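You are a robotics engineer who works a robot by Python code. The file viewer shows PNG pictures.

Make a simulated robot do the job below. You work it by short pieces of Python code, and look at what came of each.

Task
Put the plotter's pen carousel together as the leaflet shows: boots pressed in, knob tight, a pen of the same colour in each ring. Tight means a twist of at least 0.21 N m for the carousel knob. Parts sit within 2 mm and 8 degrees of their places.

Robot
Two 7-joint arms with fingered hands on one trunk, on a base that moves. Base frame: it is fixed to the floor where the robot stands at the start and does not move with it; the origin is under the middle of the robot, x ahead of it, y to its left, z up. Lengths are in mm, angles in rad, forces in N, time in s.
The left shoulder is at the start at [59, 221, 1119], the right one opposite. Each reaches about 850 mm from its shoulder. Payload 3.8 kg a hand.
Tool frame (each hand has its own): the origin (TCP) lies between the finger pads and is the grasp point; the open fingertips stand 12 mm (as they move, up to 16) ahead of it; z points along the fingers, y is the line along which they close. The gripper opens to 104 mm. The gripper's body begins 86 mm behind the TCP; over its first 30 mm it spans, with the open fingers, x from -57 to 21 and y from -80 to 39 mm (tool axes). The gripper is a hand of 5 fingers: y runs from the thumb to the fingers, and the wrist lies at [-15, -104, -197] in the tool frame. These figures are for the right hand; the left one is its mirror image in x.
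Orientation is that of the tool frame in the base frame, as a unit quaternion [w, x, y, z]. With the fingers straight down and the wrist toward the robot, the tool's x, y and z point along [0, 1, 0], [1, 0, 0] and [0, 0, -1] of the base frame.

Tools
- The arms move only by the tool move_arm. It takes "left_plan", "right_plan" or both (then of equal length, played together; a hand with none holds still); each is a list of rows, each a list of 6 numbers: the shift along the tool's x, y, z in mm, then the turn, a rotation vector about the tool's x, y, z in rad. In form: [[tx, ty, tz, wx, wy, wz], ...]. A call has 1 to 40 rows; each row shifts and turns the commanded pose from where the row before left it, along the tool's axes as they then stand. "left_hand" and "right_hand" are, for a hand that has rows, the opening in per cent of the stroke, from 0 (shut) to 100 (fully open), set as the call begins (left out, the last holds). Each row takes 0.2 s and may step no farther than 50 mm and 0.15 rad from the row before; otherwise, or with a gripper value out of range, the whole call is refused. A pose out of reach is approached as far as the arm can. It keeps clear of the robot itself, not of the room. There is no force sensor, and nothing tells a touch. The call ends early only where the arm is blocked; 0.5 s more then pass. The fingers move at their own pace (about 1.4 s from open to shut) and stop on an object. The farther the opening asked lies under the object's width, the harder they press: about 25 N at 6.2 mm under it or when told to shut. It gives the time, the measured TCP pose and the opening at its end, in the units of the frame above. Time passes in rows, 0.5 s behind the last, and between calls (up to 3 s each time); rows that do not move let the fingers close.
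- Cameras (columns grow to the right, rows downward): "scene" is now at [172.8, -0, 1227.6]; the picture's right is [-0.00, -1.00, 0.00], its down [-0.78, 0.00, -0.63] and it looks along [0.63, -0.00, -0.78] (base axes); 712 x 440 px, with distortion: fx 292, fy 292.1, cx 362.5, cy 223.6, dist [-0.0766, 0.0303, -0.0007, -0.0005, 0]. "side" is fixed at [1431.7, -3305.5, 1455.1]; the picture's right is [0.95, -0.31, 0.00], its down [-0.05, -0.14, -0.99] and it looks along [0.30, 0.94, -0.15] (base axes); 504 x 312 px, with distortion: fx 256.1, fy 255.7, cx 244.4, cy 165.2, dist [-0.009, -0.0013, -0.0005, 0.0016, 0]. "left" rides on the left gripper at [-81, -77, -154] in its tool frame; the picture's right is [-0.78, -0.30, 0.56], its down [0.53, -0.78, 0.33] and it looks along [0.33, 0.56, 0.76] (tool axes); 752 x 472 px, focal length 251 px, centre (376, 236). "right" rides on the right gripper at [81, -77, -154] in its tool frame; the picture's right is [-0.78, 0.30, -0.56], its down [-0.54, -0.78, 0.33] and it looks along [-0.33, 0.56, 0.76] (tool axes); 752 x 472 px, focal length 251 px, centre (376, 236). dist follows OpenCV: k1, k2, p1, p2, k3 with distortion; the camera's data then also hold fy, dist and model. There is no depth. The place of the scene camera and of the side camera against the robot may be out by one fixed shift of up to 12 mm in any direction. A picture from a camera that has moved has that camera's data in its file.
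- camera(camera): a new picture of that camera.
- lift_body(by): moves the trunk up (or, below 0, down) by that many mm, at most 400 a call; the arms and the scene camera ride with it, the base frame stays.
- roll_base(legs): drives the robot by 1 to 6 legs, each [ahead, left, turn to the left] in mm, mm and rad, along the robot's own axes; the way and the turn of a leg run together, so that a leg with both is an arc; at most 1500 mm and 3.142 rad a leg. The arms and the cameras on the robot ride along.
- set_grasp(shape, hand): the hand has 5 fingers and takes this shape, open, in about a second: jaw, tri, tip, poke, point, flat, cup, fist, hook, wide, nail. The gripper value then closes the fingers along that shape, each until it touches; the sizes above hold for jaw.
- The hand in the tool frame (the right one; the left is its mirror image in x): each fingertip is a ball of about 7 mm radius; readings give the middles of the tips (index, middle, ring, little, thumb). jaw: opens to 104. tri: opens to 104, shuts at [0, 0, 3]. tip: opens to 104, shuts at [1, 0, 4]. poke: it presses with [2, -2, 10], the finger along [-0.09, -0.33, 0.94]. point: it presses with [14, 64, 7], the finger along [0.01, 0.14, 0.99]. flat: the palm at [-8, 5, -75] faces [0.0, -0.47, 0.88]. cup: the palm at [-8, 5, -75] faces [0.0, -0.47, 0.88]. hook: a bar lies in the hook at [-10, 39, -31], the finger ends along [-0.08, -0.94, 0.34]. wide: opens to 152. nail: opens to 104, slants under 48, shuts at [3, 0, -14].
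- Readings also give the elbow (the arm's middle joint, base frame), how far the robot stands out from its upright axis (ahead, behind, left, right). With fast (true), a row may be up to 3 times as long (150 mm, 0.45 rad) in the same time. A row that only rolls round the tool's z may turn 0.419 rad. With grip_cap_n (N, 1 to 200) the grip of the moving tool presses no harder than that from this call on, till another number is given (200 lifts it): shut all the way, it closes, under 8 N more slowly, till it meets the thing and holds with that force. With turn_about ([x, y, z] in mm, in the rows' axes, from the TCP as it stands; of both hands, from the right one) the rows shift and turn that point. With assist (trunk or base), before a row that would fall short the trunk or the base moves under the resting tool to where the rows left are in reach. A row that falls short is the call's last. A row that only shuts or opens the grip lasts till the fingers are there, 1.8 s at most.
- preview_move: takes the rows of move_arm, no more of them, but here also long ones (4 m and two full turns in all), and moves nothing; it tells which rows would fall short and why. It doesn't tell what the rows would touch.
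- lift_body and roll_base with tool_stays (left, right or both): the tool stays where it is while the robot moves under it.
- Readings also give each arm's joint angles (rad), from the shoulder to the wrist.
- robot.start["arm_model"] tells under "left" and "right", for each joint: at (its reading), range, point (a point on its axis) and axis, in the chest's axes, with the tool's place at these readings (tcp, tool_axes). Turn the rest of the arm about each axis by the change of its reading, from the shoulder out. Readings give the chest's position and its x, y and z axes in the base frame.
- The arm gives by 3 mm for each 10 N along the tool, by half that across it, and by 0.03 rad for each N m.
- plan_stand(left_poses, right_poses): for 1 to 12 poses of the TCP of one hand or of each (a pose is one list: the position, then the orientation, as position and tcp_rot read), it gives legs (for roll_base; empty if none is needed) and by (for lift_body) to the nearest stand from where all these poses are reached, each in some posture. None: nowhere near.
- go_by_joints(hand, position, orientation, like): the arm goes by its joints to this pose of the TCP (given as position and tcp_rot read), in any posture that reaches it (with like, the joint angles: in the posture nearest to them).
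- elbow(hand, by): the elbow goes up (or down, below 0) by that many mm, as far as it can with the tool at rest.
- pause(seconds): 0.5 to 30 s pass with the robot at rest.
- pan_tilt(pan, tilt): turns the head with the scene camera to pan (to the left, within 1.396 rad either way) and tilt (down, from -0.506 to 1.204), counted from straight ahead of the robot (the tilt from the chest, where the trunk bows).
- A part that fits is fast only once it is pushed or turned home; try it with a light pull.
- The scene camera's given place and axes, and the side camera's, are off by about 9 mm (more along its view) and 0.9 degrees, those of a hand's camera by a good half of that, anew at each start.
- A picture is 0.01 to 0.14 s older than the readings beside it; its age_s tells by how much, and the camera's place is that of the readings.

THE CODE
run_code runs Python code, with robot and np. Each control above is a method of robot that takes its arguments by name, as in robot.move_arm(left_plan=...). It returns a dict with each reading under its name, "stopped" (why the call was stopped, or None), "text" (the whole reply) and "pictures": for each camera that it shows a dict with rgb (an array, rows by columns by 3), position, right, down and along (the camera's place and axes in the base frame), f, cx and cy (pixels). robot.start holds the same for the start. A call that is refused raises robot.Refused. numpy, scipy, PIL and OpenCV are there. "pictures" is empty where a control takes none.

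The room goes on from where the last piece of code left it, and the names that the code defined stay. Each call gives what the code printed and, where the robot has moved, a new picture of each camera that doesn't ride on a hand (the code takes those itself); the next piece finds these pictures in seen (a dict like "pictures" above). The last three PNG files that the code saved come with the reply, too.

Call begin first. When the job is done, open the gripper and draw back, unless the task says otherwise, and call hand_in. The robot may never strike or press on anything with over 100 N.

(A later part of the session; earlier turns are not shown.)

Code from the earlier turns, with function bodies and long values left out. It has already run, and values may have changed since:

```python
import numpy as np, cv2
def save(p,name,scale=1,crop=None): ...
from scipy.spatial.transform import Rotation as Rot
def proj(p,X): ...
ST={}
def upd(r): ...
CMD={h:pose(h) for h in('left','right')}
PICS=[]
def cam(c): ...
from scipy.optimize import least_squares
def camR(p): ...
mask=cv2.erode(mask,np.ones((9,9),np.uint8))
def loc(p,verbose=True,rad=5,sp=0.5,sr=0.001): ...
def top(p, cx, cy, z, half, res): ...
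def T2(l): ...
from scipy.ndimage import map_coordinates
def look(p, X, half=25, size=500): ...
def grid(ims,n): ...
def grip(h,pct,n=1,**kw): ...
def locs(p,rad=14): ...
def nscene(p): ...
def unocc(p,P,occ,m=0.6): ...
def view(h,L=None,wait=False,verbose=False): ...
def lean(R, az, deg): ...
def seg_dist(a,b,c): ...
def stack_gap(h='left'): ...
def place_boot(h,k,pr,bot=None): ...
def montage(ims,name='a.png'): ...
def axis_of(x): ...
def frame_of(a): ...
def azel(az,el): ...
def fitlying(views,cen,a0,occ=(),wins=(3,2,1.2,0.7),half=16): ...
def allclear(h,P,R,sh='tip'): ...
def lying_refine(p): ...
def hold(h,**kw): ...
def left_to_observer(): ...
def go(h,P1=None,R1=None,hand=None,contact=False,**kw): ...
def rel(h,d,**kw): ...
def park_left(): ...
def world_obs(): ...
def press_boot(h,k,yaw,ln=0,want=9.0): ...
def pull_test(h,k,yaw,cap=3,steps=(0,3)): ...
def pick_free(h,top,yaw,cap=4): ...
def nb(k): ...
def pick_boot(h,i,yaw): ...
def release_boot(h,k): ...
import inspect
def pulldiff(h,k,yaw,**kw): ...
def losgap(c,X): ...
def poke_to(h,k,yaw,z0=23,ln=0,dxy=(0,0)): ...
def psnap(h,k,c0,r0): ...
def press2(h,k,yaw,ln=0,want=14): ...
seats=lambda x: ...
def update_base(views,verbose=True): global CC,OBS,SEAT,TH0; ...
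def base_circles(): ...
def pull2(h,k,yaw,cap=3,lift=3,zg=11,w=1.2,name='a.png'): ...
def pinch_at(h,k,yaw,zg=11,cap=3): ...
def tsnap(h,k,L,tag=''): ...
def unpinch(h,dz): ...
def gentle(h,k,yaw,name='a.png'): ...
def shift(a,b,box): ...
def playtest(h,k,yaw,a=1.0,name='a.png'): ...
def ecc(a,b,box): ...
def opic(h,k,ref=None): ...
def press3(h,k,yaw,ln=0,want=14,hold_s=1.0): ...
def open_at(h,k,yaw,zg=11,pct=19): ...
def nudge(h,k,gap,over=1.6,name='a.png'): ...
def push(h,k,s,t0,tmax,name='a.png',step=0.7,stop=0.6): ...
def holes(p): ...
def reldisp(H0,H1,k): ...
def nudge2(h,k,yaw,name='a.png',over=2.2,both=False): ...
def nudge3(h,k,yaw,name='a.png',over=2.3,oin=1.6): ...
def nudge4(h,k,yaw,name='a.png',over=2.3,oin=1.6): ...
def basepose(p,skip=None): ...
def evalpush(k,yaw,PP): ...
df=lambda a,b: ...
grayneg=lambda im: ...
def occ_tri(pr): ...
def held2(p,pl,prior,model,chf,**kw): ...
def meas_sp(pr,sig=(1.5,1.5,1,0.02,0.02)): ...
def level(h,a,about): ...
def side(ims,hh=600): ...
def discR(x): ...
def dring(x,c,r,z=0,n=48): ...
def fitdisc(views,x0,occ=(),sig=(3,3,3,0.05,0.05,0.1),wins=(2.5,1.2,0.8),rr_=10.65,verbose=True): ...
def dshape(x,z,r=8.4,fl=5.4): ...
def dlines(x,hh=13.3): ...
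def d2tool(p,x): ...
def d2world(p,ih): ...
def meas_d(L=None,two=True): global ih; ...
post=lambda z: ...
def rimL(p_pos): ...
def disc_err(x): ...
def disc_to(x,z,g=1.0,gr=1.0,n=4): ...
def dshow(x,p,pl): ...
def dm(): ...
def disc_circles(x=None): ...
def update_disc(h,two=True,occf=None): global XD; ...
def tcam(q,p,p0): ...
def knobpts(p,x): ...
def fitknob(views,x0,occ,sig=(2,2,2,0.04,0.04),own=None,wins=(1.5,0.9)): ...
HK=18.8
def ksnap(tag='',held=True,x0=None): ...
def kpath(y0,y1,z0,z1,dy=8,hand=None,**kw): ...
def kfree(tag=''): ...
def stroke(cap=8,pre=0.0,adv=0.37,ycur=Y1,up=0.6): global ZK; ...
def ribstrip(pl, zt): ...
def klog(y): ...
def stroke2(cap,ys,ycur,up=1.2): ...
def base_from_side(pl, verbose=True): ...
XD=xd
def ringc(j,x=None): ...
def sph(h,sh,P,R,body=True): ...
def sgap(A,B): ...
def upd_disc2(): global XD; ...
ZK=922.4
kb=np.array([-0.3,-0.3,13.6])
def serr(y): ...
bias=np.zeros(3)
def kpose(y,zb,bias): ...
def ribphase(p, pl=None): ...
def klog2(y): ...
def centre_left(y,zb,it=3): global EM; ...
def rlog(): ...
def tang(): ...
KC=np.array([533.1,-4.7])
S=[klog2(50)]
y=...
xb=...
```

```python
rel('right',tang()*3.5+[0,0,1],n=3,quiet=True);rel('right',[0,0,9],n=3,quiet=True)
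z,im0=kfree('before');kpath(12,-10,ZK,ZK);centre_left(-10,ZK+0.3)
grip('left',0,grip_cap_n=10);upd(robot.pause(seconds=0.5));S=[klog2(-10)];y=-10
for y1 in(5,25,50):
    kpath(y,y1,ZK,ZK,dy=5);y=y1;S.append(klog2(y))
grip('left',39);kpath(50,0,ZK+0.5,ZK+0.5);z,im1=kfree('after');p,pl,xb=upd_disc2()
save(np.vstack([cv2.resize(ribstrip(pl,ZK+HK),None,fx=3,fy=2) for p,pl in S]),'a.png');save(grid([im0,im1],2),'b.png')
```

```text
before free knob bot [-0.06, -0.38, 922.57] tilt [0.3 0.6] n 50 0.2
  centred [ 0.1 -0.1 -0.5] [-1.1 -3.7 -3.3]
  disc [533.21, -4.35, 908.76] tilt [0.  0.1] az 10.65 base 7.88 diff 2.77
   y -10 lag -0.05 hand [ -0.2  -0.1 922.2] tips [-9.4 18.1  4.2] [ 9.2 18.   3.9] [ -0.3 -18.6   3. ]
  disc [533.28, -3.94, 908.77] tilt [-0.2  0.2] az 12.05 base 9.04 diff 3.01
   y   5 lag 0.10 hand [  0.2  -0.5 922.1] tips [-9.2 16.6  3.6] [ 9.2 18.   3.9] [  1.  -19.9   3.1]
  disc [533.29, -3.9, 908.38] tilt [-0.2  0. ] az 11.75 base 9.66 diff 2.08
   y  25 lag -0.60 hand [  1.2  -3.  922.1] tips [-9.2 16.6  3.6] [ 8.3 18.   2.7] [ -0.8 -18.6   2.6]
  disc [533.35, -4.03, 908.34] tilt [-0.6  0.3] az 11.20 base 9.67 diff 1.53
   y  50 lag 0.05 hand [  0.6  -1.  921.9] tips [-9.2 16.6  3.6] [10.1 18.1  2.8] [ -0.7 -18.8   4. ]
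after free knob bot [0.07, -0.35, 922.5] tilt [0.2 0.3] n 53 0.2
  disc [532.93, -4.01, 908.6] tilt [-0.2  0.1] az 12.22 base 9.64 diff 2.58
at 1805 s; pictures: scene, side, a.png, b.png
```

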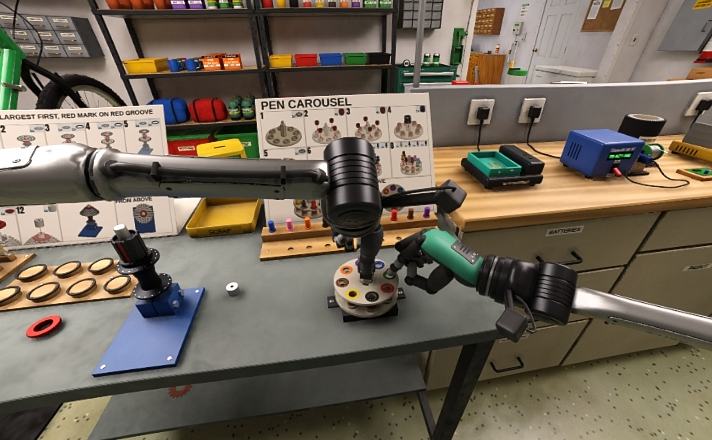

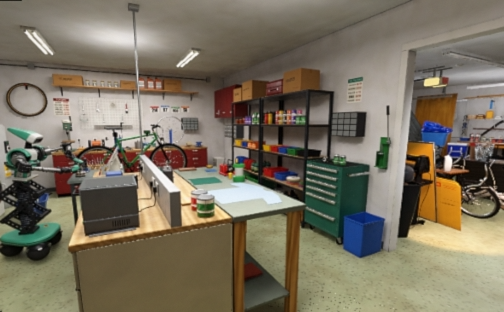

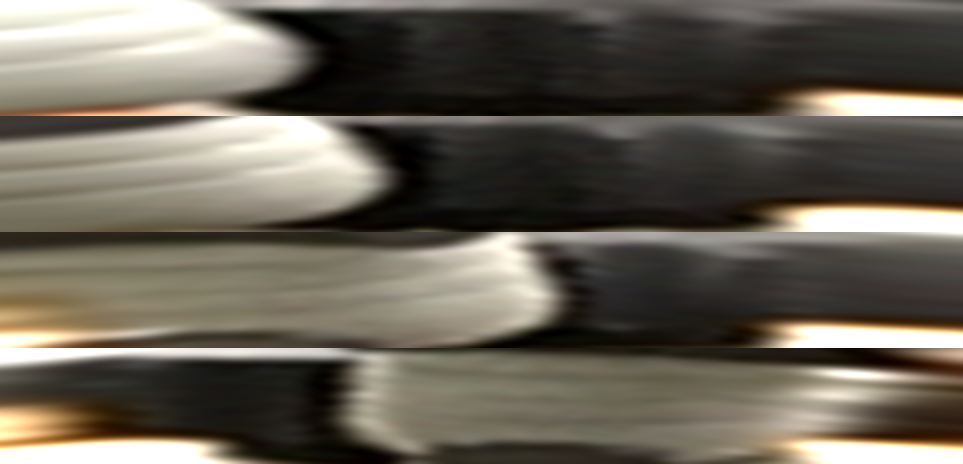

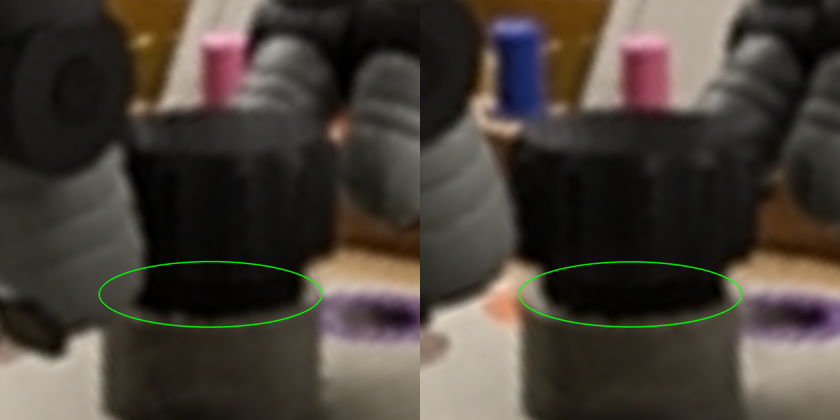

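```python
def leftpose(p):
    s=p['state'];return np.array(s['left_position']),Rot.from_quat(np.roll(s['left_tcp_rot'],-1)).as_matrix(),np.array(s['left_fingertips'])
def phase(pl,cen=None,show=False):
    cen=KC if cen is None else cen
    Pt,Rt,ft=leftpose(pl);occ=occ_tri(dict(cam='left',state=pl['state'],Pt=Pt,Rt=Rt));occ=[(c,r+0.8) for c,r in occ]
    d=pl['position'][:2]-cen;a0=np.arctan2(d[1],d[0]);t=a0+np.radians(np.arange(-50,50.1,1.));z=ZK+HK-np.linspace(3,11.5,12)
    P=np.stack([cen[0]+13.6*np.cos(t)[None]+0*z[:,None],cen[1]+13.6*np.sin(t)[None]+0*z[:,None],z[:,None]+0*t[None]],-1)
    uv=proj(pl,P.reshape(-1,3));v=map_coordinates(pl['rgb'].astype(np.float32).mean(-1),[uv[:,1],uv[:,0]],order=3).reshape(12,-1).mean(0)
    ok=unocc(pl,P[5]+np.c_[np.cos(t),np.sin(t),0*t]*0.1,[(c,r) for c,r in occ if (c[:2]-cen)@d>0])&(v<np.median(v)*2+12)
    if ok.sum()<42: return None,0,int(ok.sum())
    tt=t[ok];u=(tt-a0);A=np.c_[np.ones_like(u),u,u*u,np.cos(12*tt),np.sin(12*tt)];c=np.linalg.lstsq(A,np.log(v[ok]+8),rcond=None)[0]
    return np.degrees(np.arctan2(c[4],c[3]))/12%30,np.hypot(c[3],c[4]),int(ok.sum())
def phlist(t0,t1=1e9):
    for p in PICS:
        if p['cam']=='right' and t0<p['state']['time_s']<t1:
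            q=loc(p,verbose=False);Pt,Rt,ft=leftpose(p);xx=fitdisc([q],XD,[],sig=(1,1,0.3,0.005,0.005,0.2),wins=(4,2,1),verbose=False);ph,amp,n=phase(q,xx[:2])
            print('t %.1f'%p['state']['time_s'],'yaw %4.0f'%np.degrees(np.arctan2(Rt[1,1],Rt[0,1])),'open %.0f'%p['state']['left_opening'],'phase',None if ph is None else round(ph,1),'amp %.3f'%amp,n)
phlist(1699)
```

```text
t 1699.6 yaw  -46 open 39 phase 26.6 amp 0.084 101
t 1704.7 yaw   62 open 23 phase None amp 0.000 8
t 1706.4 yaw   35 open 20 phase 1.8 amp 0.040 48
t 1708.1 yaw    8 open 21 phase 4.5 amp 0.131 82
t 1709.8 yaw  -19 open 20 phase 7.4 amp 0.103 101
t 1711.3 yaw  -46 open 22 phase 11.4 amp 0.139 81
t 1712.8 yaw  -46 open 41 phase 12.1 amp 0.069 101
t 1718.4 yaw   62 open 24 phase None amp 0.000 12
t 1719.6 yaw   44 open 23 phase None amp 0.000 34
t 1720.6 yaw   26 open 24 phase 22.0 amp 0.106 60
t 1721.9 yaw    8 open 25 phase 6.7 amp 0.109 73
t 1723.0 yaw  -10 open 24 phase 27.4 amp 0.120 100
t 1724.2 yaw  -28 open 23 phase 23.0 amp 0.101 101
t 1725.4 yaw  -46 open 22 phase 25.7 amp 0.083 94
t 1726.9 yaw  -46 open 40 phase 27.6 amp 0.079 101
t 1730.9 yaw   10 open 39 phase 28.2 amp 0.092 101
t 1738.2 yaw   10 open 39 phase 2.1 amp 0.037 101
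t 1741.0 yaw   55 open 39 phase None amp 0.000 16
t 1742.1 yaw   35 open 39 phase None amp 0.000 35
t 1743.2 yaw   15 open 39 phase 28.8 amp 0.060 93
t 1744.2 yaw   -5 open 39 phase 28.8 amp 0.058 101
t 1745.2 yaw  -25 open 39 phase 26.9 amp 0.033 101
t 1747.9 yaw  -25 open 19 phase 0.7 amp 0.068 85
t 1748.8 yaw  -15 open 19 phase 30.0 amp 0.077 82
t 1749.6 yaw   -5 open 19 phase 10.4 amp 0.099 73
t 1750.7 yaw   15 open 20 phase 10.0 amp 0.100 43
t 1752.2 yaw   45 open 20 phase None amp 0.000 13
t 1753.9 yaw   45 open 38 phase None amp 0.000 0
t 1755.2 yaw   15 open 38 phase 11.3 amp 0.093 74
t 1755.2 yaw   15 open 38 phase 11.3 amp 0.090 74
t 1756.0 yaw   15 open 38 phase 14.3 amp 0.166 74
t 1756.9 yaw   15 open 38 phase 14.0 amp 0.188 75
t 1757.5 yaw   15 open 38 phase 14.8 amp 0.169 72
t 1758.0 yaw   15 open 38 phase 16.0 amp 0.189 72
t 1758.5 yaw   15 open 38 phase 15.0 amp 0.151 71
t 1759.6 yaw   15 open 38 phase 14.0 amp 0.211 74
t 1760.5 yaw   15 open 38 phase 16.2 amp 0.213 71
t 1761.3 yaw   15 open 38 phase 14.0 amp 0.242 76
t 1762.3 yaw   15 open 38 phase 9.9 amp 0.152 77
t 1769.6 yaw   50 open 19 phase None amp 0.000 16
t 1771.0 yaw   25 open 19 phase None amp 0.000 32
t 1772.2 yaw    5 open 19 phase 2.5 amp 0.080 56
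t 1773.0 yaw   -5 open 19 phase 23.3 amp 0.104 70
t 1773.7 yaw  -15 open 19 phase 13.1 amp 0.095 80
t 1774.4 yaw  -25 open 19 phase 5.2 amp 0.068 87
t 1774.4 yaw  -25 open 19 phase 5.5 amp 0.072 86
t 1775.1 yaw  -25 open 18 phase 4.5 amp 0.071 92
t 1776.0 yaw  -25 open 18 phase 4.3 amp 0.074 89
t 1777.1 yaw  -25 open 18 phase 3.7 amp 0.071 89
t 1777.8 yaw  -25 open 18 phase 3.9 amp 0.076 87
t 1778.8 yaw  -25 open 18 phase 3.7 amp 0.070 89
t 1780.3 yaw  -25 open 18 phase 3.6 amp 0.069 91
t 1781.3 yaw  -25 open 18 phase 3.9 amp 0.070 98
t 1782.4 yaw  -10 open 18 phase 4.8 amp 0.096 81
t 1784.1 yaw   12 open 20 phase 4.1 amp 0.081 53
t 1786.3 yaw   12 open 40 phase 5.6 amp 0.119 74
t 1787.4 yaw   12 open 40 phase 5.0 amp 0.118 74
t 1788.4 yaw   12 open 40 phase 5.8 amp 0.122 73
t 1789.4 yaw   12 open 40 phase 5.1 amp 0.126 71
t 1790.4 yaw   12 open 40 phase 5.4 amp 0.125 71
t 1791.3 yaw   12 open 40 phase 5.0 amp 0.132 71
t 1792.0 yaw   12 open 40 phase 5.0 amp 0.126 72
t 1793.9 yaw   12 open 40 phase 4.9 amp 0.106 71
t 1797.7 yaw  -10 open 20 phase 4.8 amp 0.073 67
t 1798.8 yaw    5 open 20 phase 10.9 amp 0.097 58
t 1800.0 yaw   25 open 20 phase None amp 0.000 27
t 1801.3 yaw   50 open 19 phase None amp 0.000 31
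t 1804.9 yaw   -0 open 41 phase 28.4 amp 0.056 99
t 1804.9 yaw   -0 open 41 phase 28.6 amp 0.056 98
at 1805 s; pictures: none, as the robot has not moved
```

```python
rel('right',[0,-12,6],n=3,quiet=True)
p,pl,xb=upd_disc2();KC=XD[:2].copy()
zh=908.6+13.0-13.6   # 'knob bottom' value that puts the TCP 13 mm over the disc
go('left',*kpose(5,zh+5,bias),quiet=True,n=4);centre_left(5,zh+0.6);centre_left(5,zh+0.2)
p,pl,xb=upd_disc2();im0=look(pl,XD[:3]+[0,0,14],35,500)
grip('left',0,grip_cap_n=5);upd(robot.pause(seconds=0.6));p,pl=klog2(5);im1=look(pl,XD[:3]+[0,0,14],35,500)
y=5
for i in range(4):
    p,pl,xb=upd_disc2();da=xb[2]+0.2-(np.degrees(XD[5])+180)
    if abs(da)<0.4: break
    y+=np.clip(da,-3,3);go('left',*kpose(y,zh+0.2,bias),quiet=True,n=3)
print(y);grip('left',39);upd(robot.pause(seconds=0.5));p,pl,xb=upd_disc2()
save(grid([im0,im1,look(pl,XD[:3]+[0,0,14],35,500)],3),'a.png')
```

```text
disc [533.06, -4.22, 908.7] tilt [-0.1 -0. ] az 12.24 base 9.60 diff 2.64
  centred [ 0.3 -0.2 -0.8] [-1.  -3.1 -3.4]
  centred [ 0.5 -0.4 -0.5] [-1.  -3.1 -3.4]
  disc [533.1, -4.35, 908.73] tilt [-0.1 -0.2] az 12.16 base 9.43 diff 2.73
  disc [532.74, -4.33, 908.66] tilt [-0.  -0.1] az 12.75 base 9.62 diff 3.13
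   y   5 lag -0.21 hand [  0.4  -0.6 907.7] tips [-9.2 13.8  4.9] [ 7.8 15.7  4.4] [ -0.3 -17.7   2.9]
  disc [532.71, -4.39, 908.71] tilt [ 0. -0.] az 12.73 base 9.44 diff 3.29
  disc [532.42, -4.3, 908.55] tilt [ 0. -0.] az 9.91 base 9.00 diff 0.91
  disc [532.29, -4.16, 908.64] tilt [-0.  0.] az 8.87 base 8.60 diff 0.27
1.290537573522684
  disc [532.39, -4.12, 908.59] tilt [-0.1 -0.1] az 10.06 base 8.47 diff 1.59
at 1815 s; pictures: scene, side, a.png
```

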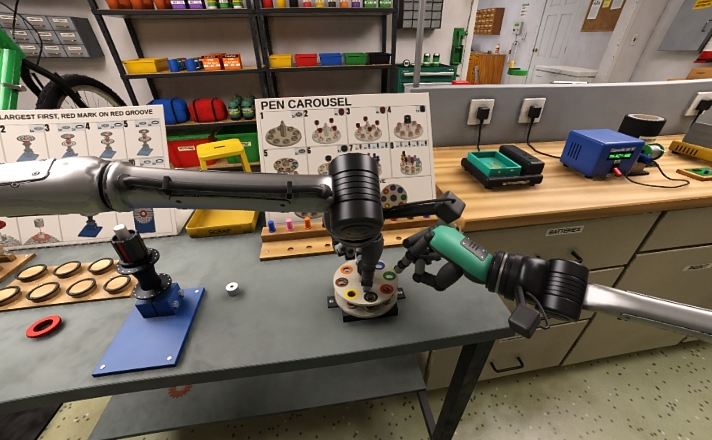

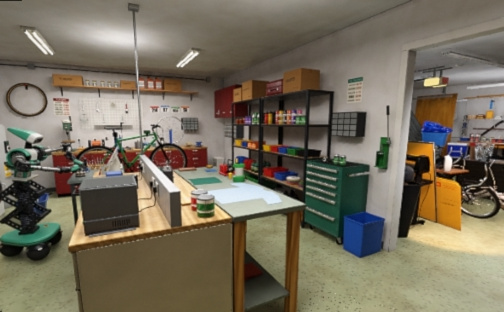

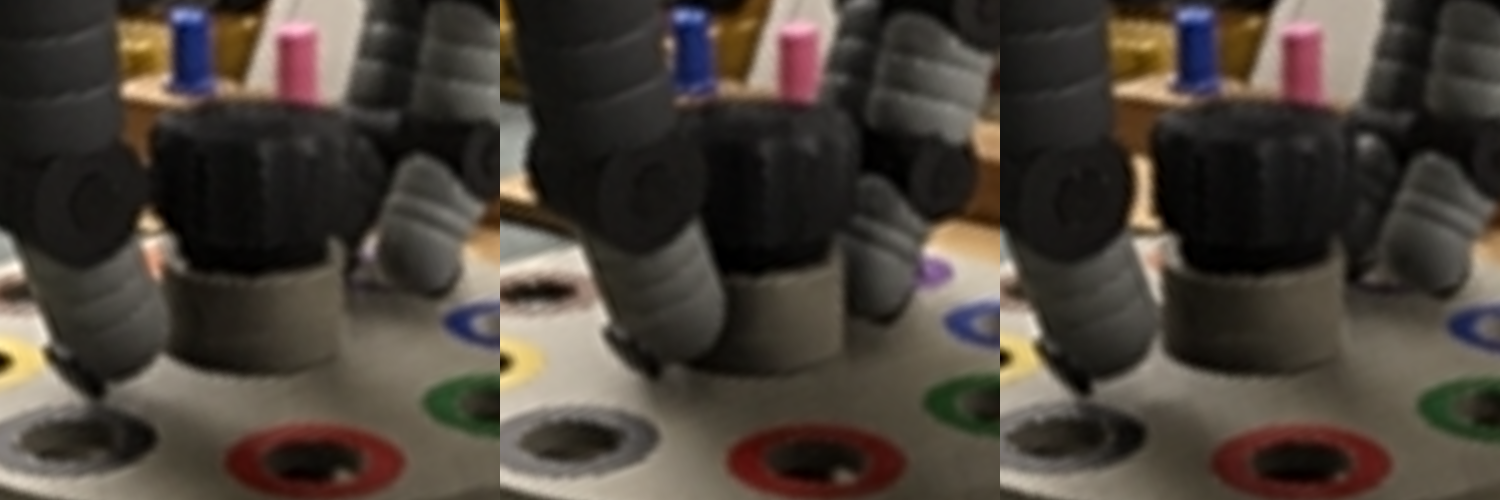

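```python
def set_disc(target,y=5):
    go('left',*kpose(y,zh+0.2,bias),quiet=True,n=3)
    grip('left',0,grip_cap_n=4);upd(robot.pause(seconds=0.6))
    for i in range(4):
        p,pl,xb=upd_disc2();da=xb[2]+target-(np.degrees(XD[5])+180)
        if abs(da)<0.35: break
        y+=np.clip(da,-3,3);go('left',*kpose(y,zh+0.2,bias),quiet=True,n=3)
    grip('left',39);upd(robot.pause(seconds=0.5));p,pl,xb=upd_disc2();return np.degrees(XD[5])+180-xb[2],y
KC=XD[:2].copy()
d,y=set_disc(-0.4);print(d)
```

```text
disc [532.28, -4.46, 908.65] tilt [ 0. -0.] az 13.76 base 8.50 diff 5.26
  disc [532.18, -4.33, 908.6] tilt [0. 0.] az 11.40 base 8.60 diff 2.80
  disc [532.24, -4.26, 908.56] tilt [0.1 0.1] az 8.22 base 8.45 diff -0.23
  disc [532.35, -4.53, 908.69] tilt [-0.1 -0.1] az 7.87 base 8.32 diff -0.45
-0.44922097764344926
at 1822 s; pictures: scene, side
```

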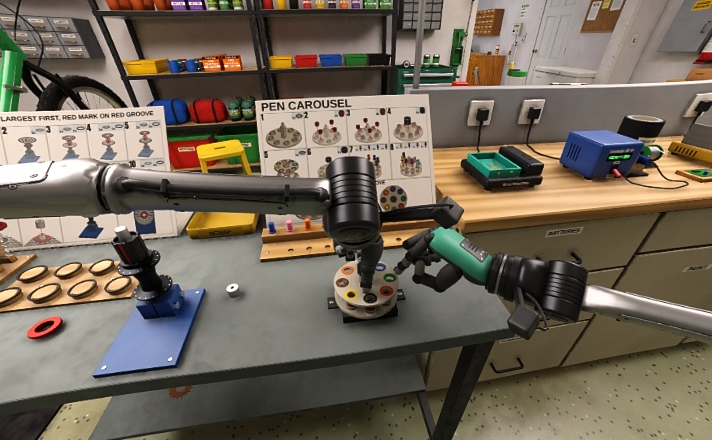

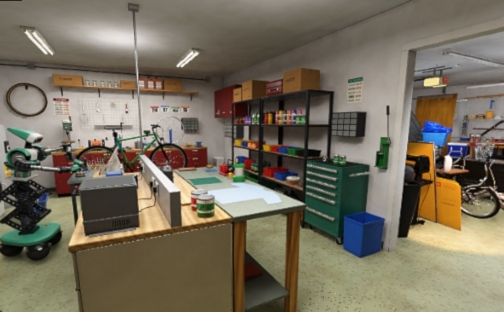

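```python
for i in range(3):
    d,y=set_disc(0.7);print('->',d)
    if 0.2<d<1.3: break
```

```text
disc [532.31, -4.6, 908.73] tilt [-0.  0.] az 7.91 base 8.38 diff -0.47
  disc [532.29, -4.92, 908.77] tilt [-0.1  0. ] az 8.63 base 8.48 diff 0.15
  disc [532.24, -4.52, 908.72] tilt [-0.1  0. ] az 8.92 base 8.41 diff 0.50
  disc [532.26, -4.5, 908.73] tilt [-0.  -0.1] az 9.02 base 8.29 diff 0.73
-> 0.7286458195660792
at 1829 s; pictures: scene, side
```

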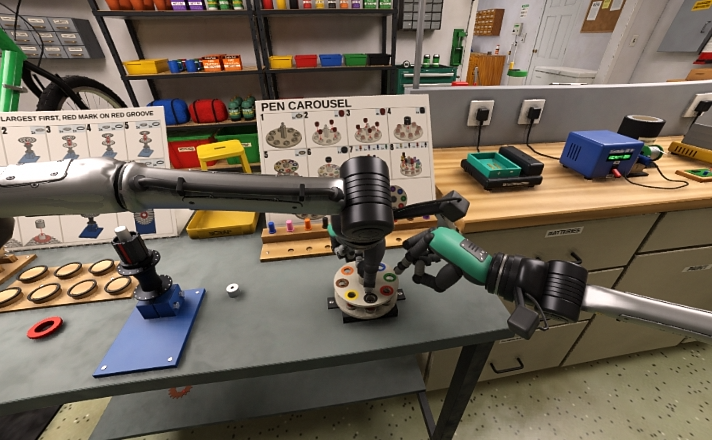

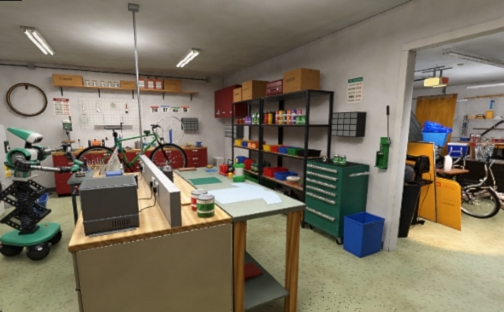

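```python
def klog3(y):
    p,pl,xb=upd_disc2();rv=np.degrees(Rot.from_matrix(p['Rt']@CMD['left'][1].T).as_rotvec());ft=np.array(ST['left_fingertips']);ph,amp,n=phase(pl,XD[:2])
    print('   y%4d'%y,'phase',None if ph is None else round(ph,1),'lag %.2f'%rv[2],'hand',(p['Pt']+p['Rt']@kb-[*KC,0]).round(1),'tips',ft[0].round(1),ft[1].round(1),ft[4].round(1))
    return p,pl
KC=np.array([532.7,-4.5])
go('left',*kpose(5,ZK+0.5,bias),quiet=True,n=4);klog3(5);kpath(5,55,ZK+0.5,ZK+0.5);centre_left(55,ZK+0.2)
grip('left',0,grip_cap_n=12);upd(robot.pause(seconds=0.5));S=[klog3(55)];y=55
for y1 in(30,10,0,-10,-20,-30):
    kpath(y,y1,ZK-0.3,ZK-0.3,dy=5);y=y1;S.append(klog3(y))
grip('left',39);upd(robot.pause(seconds=0.5));S.append(klog3(y))
```

```text
disc [532.27, -4.7, 909.04] tilt [-0.1  0.1] az 8.91 base 8.15 diff 0.76
   y   5 phase 26.1 lag 0.10 hand [ -0.7  -0.3 922.3] tips [-9.2 27.1  4.1] [ 9.5 28.2  3.7] [ -0.3 -30.    3. ]
  centred [ 0.3  0.  -0.2] [-1.  -4.1 -3.2]
  disc [532.46, -4.49, 908.78] tilt [-0.1  0.1] az 8.75 base 8.14 diff 0.61
   y  55 phase None lag 0.16 hand [ -0.1   0.1 921.8] tips [-9.9 16.1  4.6] [ 9.2 17.5  3.8] [ -0.6 -18.8   3.5]
  disc [532.82, -4.79, 909.17] tilt [-0.5  0.3] az 7.83 base 7.07 diff 0.76
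   y  30 phase None lag 0.07 hand [  0.4   0.4 921.9] tips [-9.9 16.1  4.6] [ 9.2 17.5  3.8] [ -0.6 -18.8   3.5]
  disc [532.23, -3.97, 908.87] tilt [-0.2  0.1] az 7.17 base 7.04 diff 0.13
   y  10 phase 12.4 lag 0.17 hand [ -0.1   1.2 921.7] tips [-9.9 16.1  4.6] [ 9.2 17.5  3.8] [ -0.6 -18.8   3.1]
  disc [532.49, -4.55, 908.75] tilt [-0.1  0.1] az 7.06 base 7.03 diff 0.03
   y   0 phase 3.0 lag 0.40 hand [  0.4   0.5 921.3] tips [-9.9 16.1  4.6] [ 9.2 17.5  3.8] [ -0.6 -18.8   3.1]
  disc [532.78, -4.66, 908.5] tilt [-0.1  0.1] az 6.89 base 7.19 diff -0.29
   y -10 phase 26.7 lag 0.32 hand [  0.6   0.7 921.6] tips [-9.9 16.7  4.3] [ 9.2 17.5  3.8] [ -2.  -18.6   1.9]
  disc [532.73, -4.58, 908.49] tilt [-0.  -0.1] az 6.78 base 7.24 diff -0.46
   y -20 phase 13.6 lag 0.28 hand [  0.4   0.2 921.5] tips [-9.6 16.3  4.1] [ 9.4 17.   2.8] [  0.2 -18.8   2.3]
  disc [532.7, -4.57, 908.59] tilt [ 0.  -0.5] az 6.52 base 6.89 diff -0.37
   y -30 phase 4.8 lag 0.72 hand [  0.    0.1 921.7] tips [-9.6 16.3  4.1] [ 9.4 17.   2.8] [  0.2 -18.8   2.3]
  disc [532.87, -4.76, 908.45] tilt [ 0.1 -0.1] az 6.73 base 7.40 diff -0.67
   y -30 phase 4.2 lag 0.18 hand [ -0.5   0.1 922.1] tips [-9.  28.3  3.6] [ 9.7 26.8  3.9] [  0.7 -27.9   2.7]
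at 1844 s; pictures: scene, side
```

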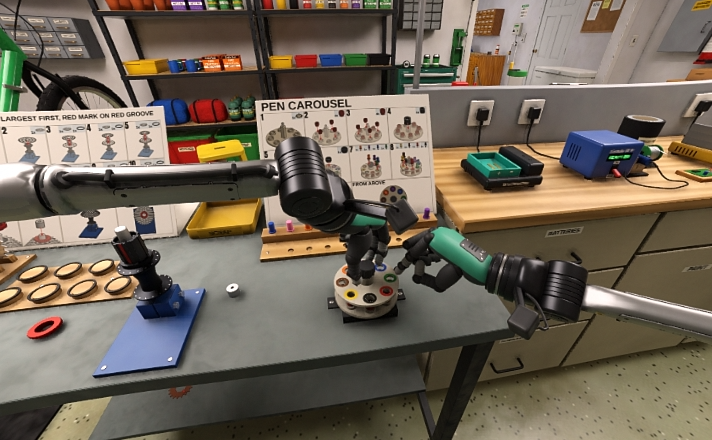

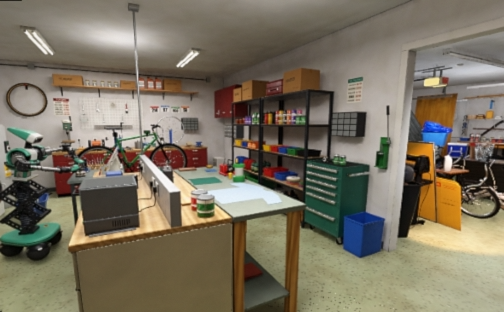

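```python
kpath(-30,12,ZK+0.3,ZK+0.3);centre_left(12,ZK)
grip('left',0,grip_cap_n=16);upd(robot.pause(seconds=0.5));S=[klog3(12)];y=12
for y1 in(4,-4,-12,-20,-28):
    kpath(y,y1,ZK-0.3,ZK-0.3,dy=4);y=y1;S.append(klog3(y))
grip('left',39);upd(robot.pause(seconds=0.5));S.append(klog3(y))
save(np.vstack([cv2.resize(ribstrip(pl,ZK+HK),None,fx=3,fy=1.6) for p,pl in S]),'a.png')
```

```text
centred [-0.4  0.1  0.1] [-1.  -4.1 -3.2]
  disc [533.01, -4.85, 908.3] tilt [ 0.1 -0.1] az 7.46 base 8.24 diff -0.78
   y  12 phase 5.9 lag -0.12 hand [ -0.4   0.3 922.2] tips [-8.2 19.4  3.4] [ 9.1 18.3  3.8] [  0.1 -18.3   2.9]
  disc [533.11, -4.82, 908.18] tilt [ 0.2 -0. ] az 7.12 base 7.70 diff -0.59
   y   4 phase 5.3 lag 0.21 hand [ -0.1   1.1 922.2] tips [-8.4 18.2  4.6] [ 9.  16.4  3.1] [ -1.8 -18.2   3.5]
  disc [532.85, -4.69, 908.2] tilt [ 0.1 -0.1] az 6.27 base 7.46 diff -1.19
   y  -4 phase 3.2 lag 0.39 hand [ -0.1   1.7 922.1] tips [-8.4 18.2  4.6] [ 9.4 15.9  4.2] [ -3.3 -18.2   3. ]
  disc [532.96, -4.78, 908.18] tilt [ 0.1 -0.1] az 5.98 base 7.21 diff -1.23
   y -12 phase 23.4 lag 0.09 hand [ -0.    1.  921.8] tips [-8.4 18.2  4.6] [10.2 15.2  3.5] [ -1.8 -18.    3. ]
  disc [532.87, -4.67, 908.21] tilt [ 0.3 -0.1] az 5.87 base 7.00 diff -1.12
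   y -20 phase 16.9 lag 0.46 hand [ -0.    1.  922.4] tips [-8.4 18.2  4.6] [10.2 15.2  3.5] [ -0.4 -17.5   2.2]
  disc [533.01, -4.67, 908.26] tilt [ 0.3 -0.1] az 5.66 base 7.39 diff -1.72
   y -28 phase 9.2 lag 0.40 hand [ -0.    0.9 922.2] tips [-8.4 18.2  4.6] [10.4 17.   4.1] [ -0.4 -17.5   2.2]
  disc [532.88, -4.66, 908.12] tilt [ 0.1 -0.2] az 6.02 base 7.31 diff -1.29
   y -28 phase 7.5 lag -0.16 hand [ -0.4   0.1 922.2] tips [-8.9 27.5  3.8] [ 8.3 27.8  4. ] [  0.5 -28.1   3.3]
at 1855 s; pictures: scene, side, a.png
```

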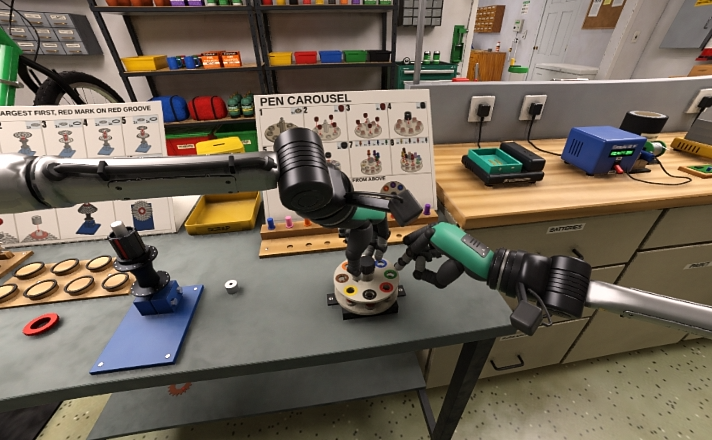

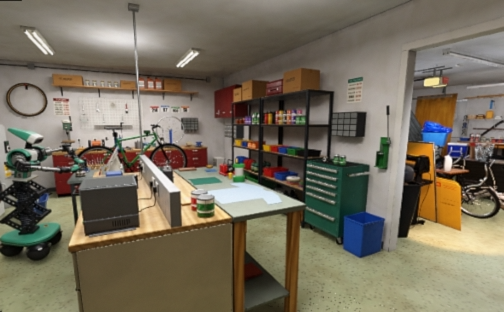

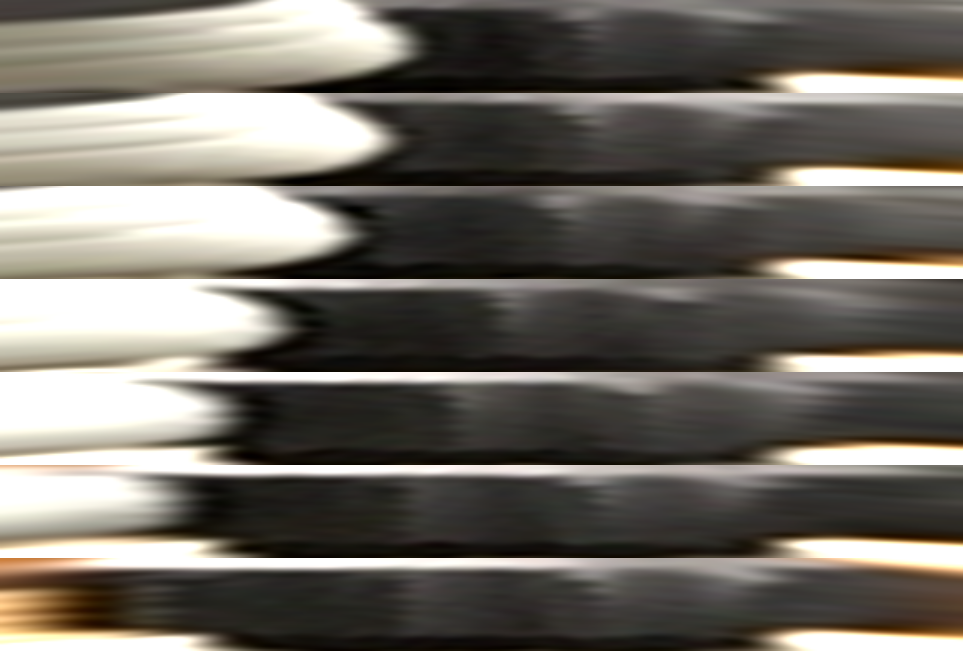

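```python
def relrot(a,b):
    # small rotation of the left hand between two pictures, from the far and static background
    g=lambda p:cv2.cvtColor(p['rgb'],cv2.COLOR_RGB2GRAY);A,B=g(a),g(b);mk=(mask[:,::-1]>0).astype(np.uint8)*255;mk=cv2.erode(mk,np.ones((21,21),np.uint8))
    u=proj(a,[XD[:3]])[0];cv2.circle(mk,(int(u[0]),int(u[1])),125,0,-1)
    f0=cv2.goodFeaturesToTrack(A,400,0.01,7,mask=mk);f1,st,er=cv2.calcOpticalFlowPyrLK(A,B,f0,None,winSize=(17,17),maxLevel=2);ok=st[:,0]==1;f0=f0[ok,0];f1=f1[ok,0]
    D=np.c_[(f0-[a['cx'],a['cy']])/a['f'],np.ones(len(f0))]@camR(a).T;t=(865-a['position'][2])/D[:,2];X=a['position']+D*t[:,None]
    ok=(t>0)&(X[:,0]>450)&(X[:,0]<800)&(np.abs(X[:,1])<330);X=X[ok];f1=f1[ok]
    def f(y):
        Rr=Rot.from_rotvec(y[3:]).as_matrix();Rc=Rr@camR(a);q=dict(position=a['Pt']+y[:3]+Rr@(a['position']-a['Pt']),right=Rc[:,0],down=Rc[:,1],along=Rc[:,2],f=a['f'],cx=a['cx'],cy=a['cy'])
        return (proj(q,X)-f1).ravel()
    s=least_squares(f,np.zeros(6),loss='cauchy',f_scale=0.2,x_scale=[1,1,1,.005,.005,.005])
    return s.x[:3].round(2),np.degrees(s.x[3:]).round(3),len(X),round(float(np.median(np.abs(s.fun))),2)
print('last release',relrot(S[-2][0],S[-1][0]))
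kpath(-28,12,ZK+0.3,ZK+0.3);centre_left(12,ZK)
grip('left',0,grip_cap_n=25);upd(robot.pause(seconds=0.5));S=[klog3(12)];y=12
for y1 in(4,-4,-12,-20,-28):
    kpath(y,y1,ZK-0.3,ZK-0.3,dy=4);y=y1;S.append(klog3(y))
grip('left',39);upd(robot.pause(seconds=0.5));S.append(klog3(y))
print('release',relrot(S[-2][0],S[-1][0]))
save(np.vstack([cv2.resize(ribstrip(pl,ZK+HK),None,fx=3,fy=1.6) for p,pl in S]),'a.png')
```

```text
last release (array([-0.8,  0.1,  2. ]), array([-0. ,  0.6, -0.4]), 49, 0.3)
  centred [ 0.3  0.2 -0.3] [-1.  -4.1 -3.2]
  disc [532.77, -4.53, 908.04] tilt [ 0.1 -0.1] az 7.41 base 8.52 diff -1.11
   y  12 phase 10.0 lag 0.05 hand [  0.1   0.3 921.5] tips [-8.7 17.2  3.1] [ 8.5 15.6  4.2] [ -0.5 -18.7   3.8]
  disc [532.79, -4.51, 908.09] tilt [ 0.1 -0.1] az 5.97 base 7.39 diff -1.42
   y   4 phase 9.0 lag 0.03 hand [  0.2   1.  921.4] tips [-7.6 17.3  4.2] [ 8.5 15.6  4.2] [ -1.7 -16.9   2.8]
  disc [532.84, -4.35, 907.81] tilt [ 0.2 -0.1] az 5.66 base 7.08 diff -1.42
   y  -4 phase 8.8 lag 0.59 hand [  0.1   1.5 921.4] tips [-7.3 16.6  2.9] [11.1 15.3  3.2] [ -3.2 -17.3   2.7]
  disc [532.95, -4.88, 908.34] tilt [ 0.4 -0. ] az 5.39 base 7.14 diff -1.75
   y -12 phase 2.2 lag 0.19 hand [  0.3   0.9 921.7] tips [-8.1 18.5  3.3] [11.1 15.3  3.2] [ -3.2 -17.6   2.2]
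  disc [532.93, -4.57, 908.4] tilt [0.4 0.1] az 5.15 base 7.34 diff -2.19
   y -20 phase 22.6 lag 1.16 hand [  0.1   0.9 921.9] tips [-9.4 18.4  3. ] [ 9.9 15.8  3.6] [ -2.6 -18.1   1.9]
  disc [533.11, -4.71, 908.27] tilt [0.3 0.1] az 5.03 base 7.13 diff -2.09
   y -28 phase 12.7 lag 0.77 hand [  0.6   0.8 921.9] tips [-8.8 17.2  3.6] [ 9.9 15.8  3.6] [ -1.2 -17.8   1.5]
  disc [532.96, -4.65, 907.99] tilt [ 0.2 -0.2] az 5.38 base 7.13 diff -1.75
   y -28 phase 12.0 lag 0.16 hand [  0.9   0.7 921.5] tips [-9.1 28.8  3.6] [ 9.2 26.9  4.3] [  0.5 -28.2   2.8]
release (array([ 0.4,  0.2, -0.1]), array([-0. ,  0.2, -0.6]), 47, 0.19)
at 1865 s; pictures: scene, side, a.png
```

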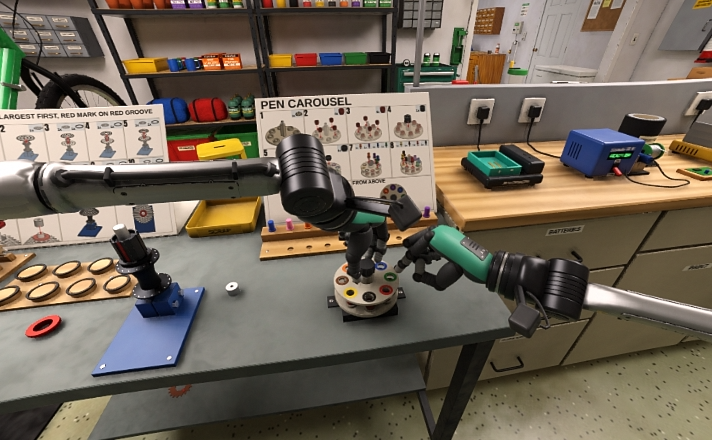

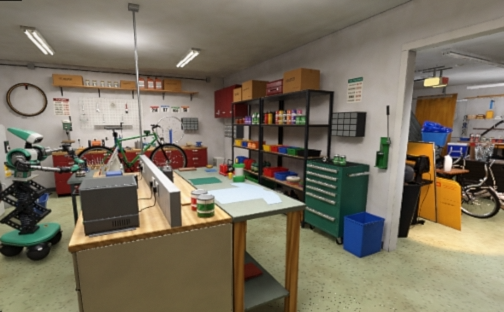

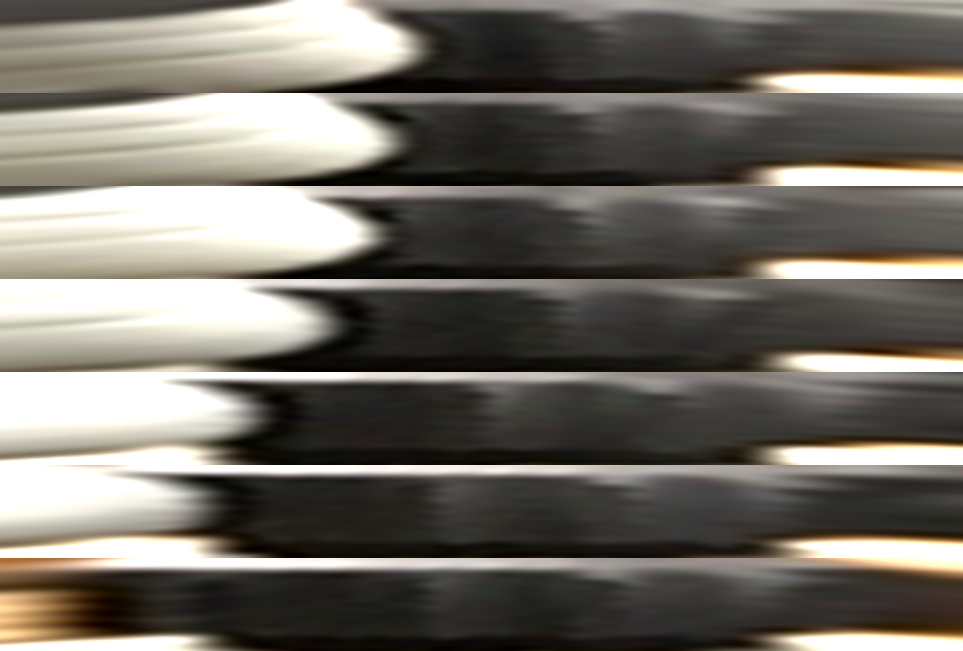

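```python
def rr3(a,b):
    t,r,n,m=relrot(a,b);return t.tolist(),r.tolist(),n,m
print('prev',rr3(S[-2][0],S[-1][0]))
LP=[p for p in PICS if p['cam']=='left' and 1840<p['state']['time_s']<1856]
for a,b_ in zip(LP[:-1],LP[1:]):
    if a['state']['left_opening']<25<b_['state']['left_opening']: print(a['state']['time_s'],rr3(loc(a,verbose=False),loc(b_,verbose=False)))
kpath(-28,12,ZK+0.3,ZK+0.3);centre_left(12,ZK)
grip('left',0,grip_cap_n=25);upd(robot.pause(seconds=0.5));S=[klog3(12)];y=12
for y1 in(-4,-12,-20,-28):
    kpath(y,y1,ZK-0.3,ZK-0.3,dy=4);y=y1;S.append(klog3(y))
grip('left',39);upd(robot.pause(seconds=0.5));S.append(klog3(y))
print('release',rr3(S[-2][0],S[-1][0]))
save(np.vstack([cv2.resize(ribstrip(pl,ZK+HK),None,fx=3,fy=1.6) for p,pl in S]),'a.png')
```

```text
prev ([0.36, 0.18, -0.07], [-0.017, 0.232, -0.579], 47, 0.19)
1842.0 ([-0.33, 0.89, 1.56], [0.25, 0.361, -0.51], 46, 0.32)
1852.6 ([-0.77, 0.14, 2.04], [-0.003, 0.642, -0.358], 49, 0.3)
  centred [-0.1  0.1  0. ] [-1.  -4.1 -3.2]
  disc [532.77, -4.41, 907.99] tilt [ 0.1 -0.2] az 6.04 base 7.86 diff -1.83
   y  12 phase 11.5 lag -0.11 hand [ -0.2   0.3 921.5] tips [-9.2 17.4  2.6] [10.4 17.5  2.5] [  0.7 -18.    2.2]
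  disc [532.87, -4.64, 908.24] tilt [ 0.1 -0. ] az 5.17 base 7.28 diff -2.11
   y  -4 phase 12.2 lag 0.34 hand [  0.1   1.7 921.7] tips [-8.5 17.9  4.1] [ 9.2 14.7  3. ] [ -4.9 -17.4   2.9]
  disc [532.86, -4.62, 908.44] tilt [0.1 0.1] az 4.71 base 7.23 diff -2.53
   y -12 phase 7.1 lag 0.78 hand [  0.5   2.1 921.9] tips [-8.3 18.6  4.4] [ 9.2 14.7  3. ] [ -4.9 -17.4   2.9]
  disc [529.97, -6.15, 910.85] tilt [0.2 0.1] az 6.26 base 7.10 diff -0.85
   y -20 phase 4.5 lag 0.29 hand [  3.3   1.3 923.7] tips [-7.9 11.9  1.5] [7.9 8.5 1. ] [12.1 -2.  -4.1]
  disc [528.34, -5.97, 910.75] tilt [ 0.1 -0.5] az 6.11 base -16.80 diff 22.91
   y -28 phase 28.0 lag -0.04 hand [  2.9  -0.  926.2] tips [-6.9  4.1  0.7] [14.   5.6  2.8] [ 6.7  2.1 -3.3]
  disc [528.84, -5.41, 910.82] tilt [-0.2 -0.6] az 8.06 base 12.12 diff -4.06
   y -28 phase 5.4 lag -0.01 hand [ -0.   -0.2 922.3] tips [-9.  27.4  4.1] [ 7.7 27.3  3.9] [ -0.2 -27.7   3.7]
release ([-1.09, 1.05, -0.69], [1.041, 1.173, -0.08], 49, 1.44)
at 1876 s; pictures: scene, side, a.png
```

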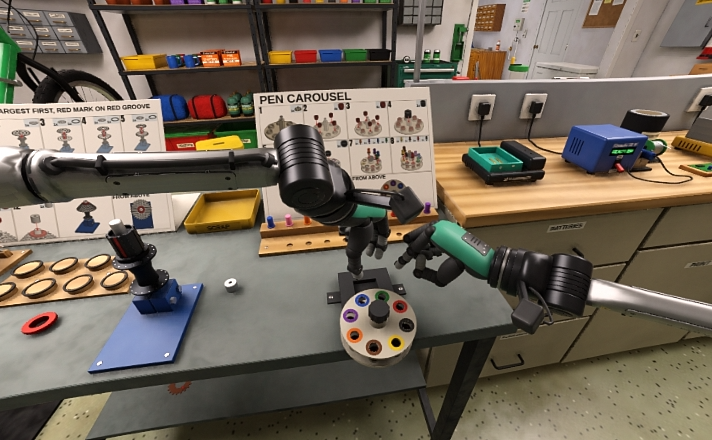

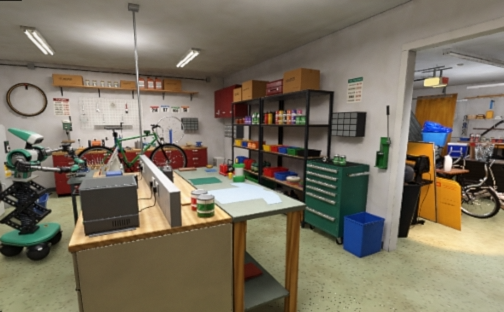

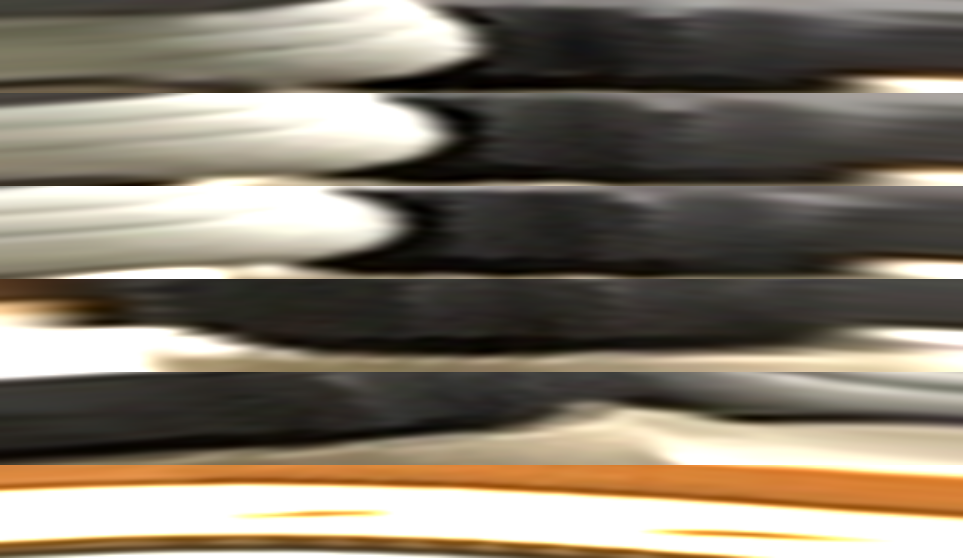

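```python
ps=cam('scene');pl=view('right');p=view('left')
im=ps['rgb'];save(cv2.resize(im[250:400,300:460],None,fx=6,fy=6,interpolation=cv2.INTER_CUBIC),'a.png')
save(pl['rgb'],'b.png');save(p['rgb'],'c.png')
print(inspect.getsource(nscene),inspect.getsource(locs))
```

```text
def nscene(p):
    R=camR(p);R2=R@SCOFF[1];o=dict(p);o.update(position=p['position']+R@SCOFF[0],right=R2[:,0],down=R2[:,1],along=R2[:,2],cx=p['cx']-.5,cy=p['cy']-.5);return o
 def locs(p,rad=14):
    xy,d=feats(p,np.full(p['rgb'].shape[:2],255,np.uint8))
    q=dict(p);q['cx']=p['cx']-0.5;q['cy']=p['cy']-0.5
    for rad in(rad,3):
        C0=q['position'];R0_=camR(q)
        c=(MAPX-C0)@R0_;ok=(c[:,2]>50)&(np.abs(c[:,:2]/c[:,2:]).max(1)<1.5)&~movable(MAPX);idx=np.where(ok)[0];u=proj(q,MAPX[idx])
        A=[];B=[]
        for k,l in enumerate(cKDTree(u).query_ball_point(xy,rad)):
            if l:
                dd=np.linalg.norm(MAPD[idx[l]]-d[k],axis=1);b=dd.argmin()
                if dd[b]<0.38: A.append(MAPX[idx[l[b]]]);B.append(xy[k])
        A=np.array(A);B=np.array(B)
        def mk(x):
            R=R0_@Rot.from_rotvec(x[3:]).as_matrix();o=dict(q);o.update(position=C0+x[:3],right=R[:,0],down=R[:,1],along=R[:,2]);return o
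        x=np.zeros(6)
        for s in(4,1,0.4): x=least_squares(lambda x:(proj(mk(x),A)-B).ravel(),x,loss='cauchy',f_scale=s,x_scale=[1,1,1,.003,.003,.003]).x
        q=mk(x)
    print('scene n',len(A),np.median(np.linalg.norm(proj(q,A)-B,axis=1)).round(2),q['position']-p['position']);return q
at 1876 s; pictures: a.png, b.png, c.png
```

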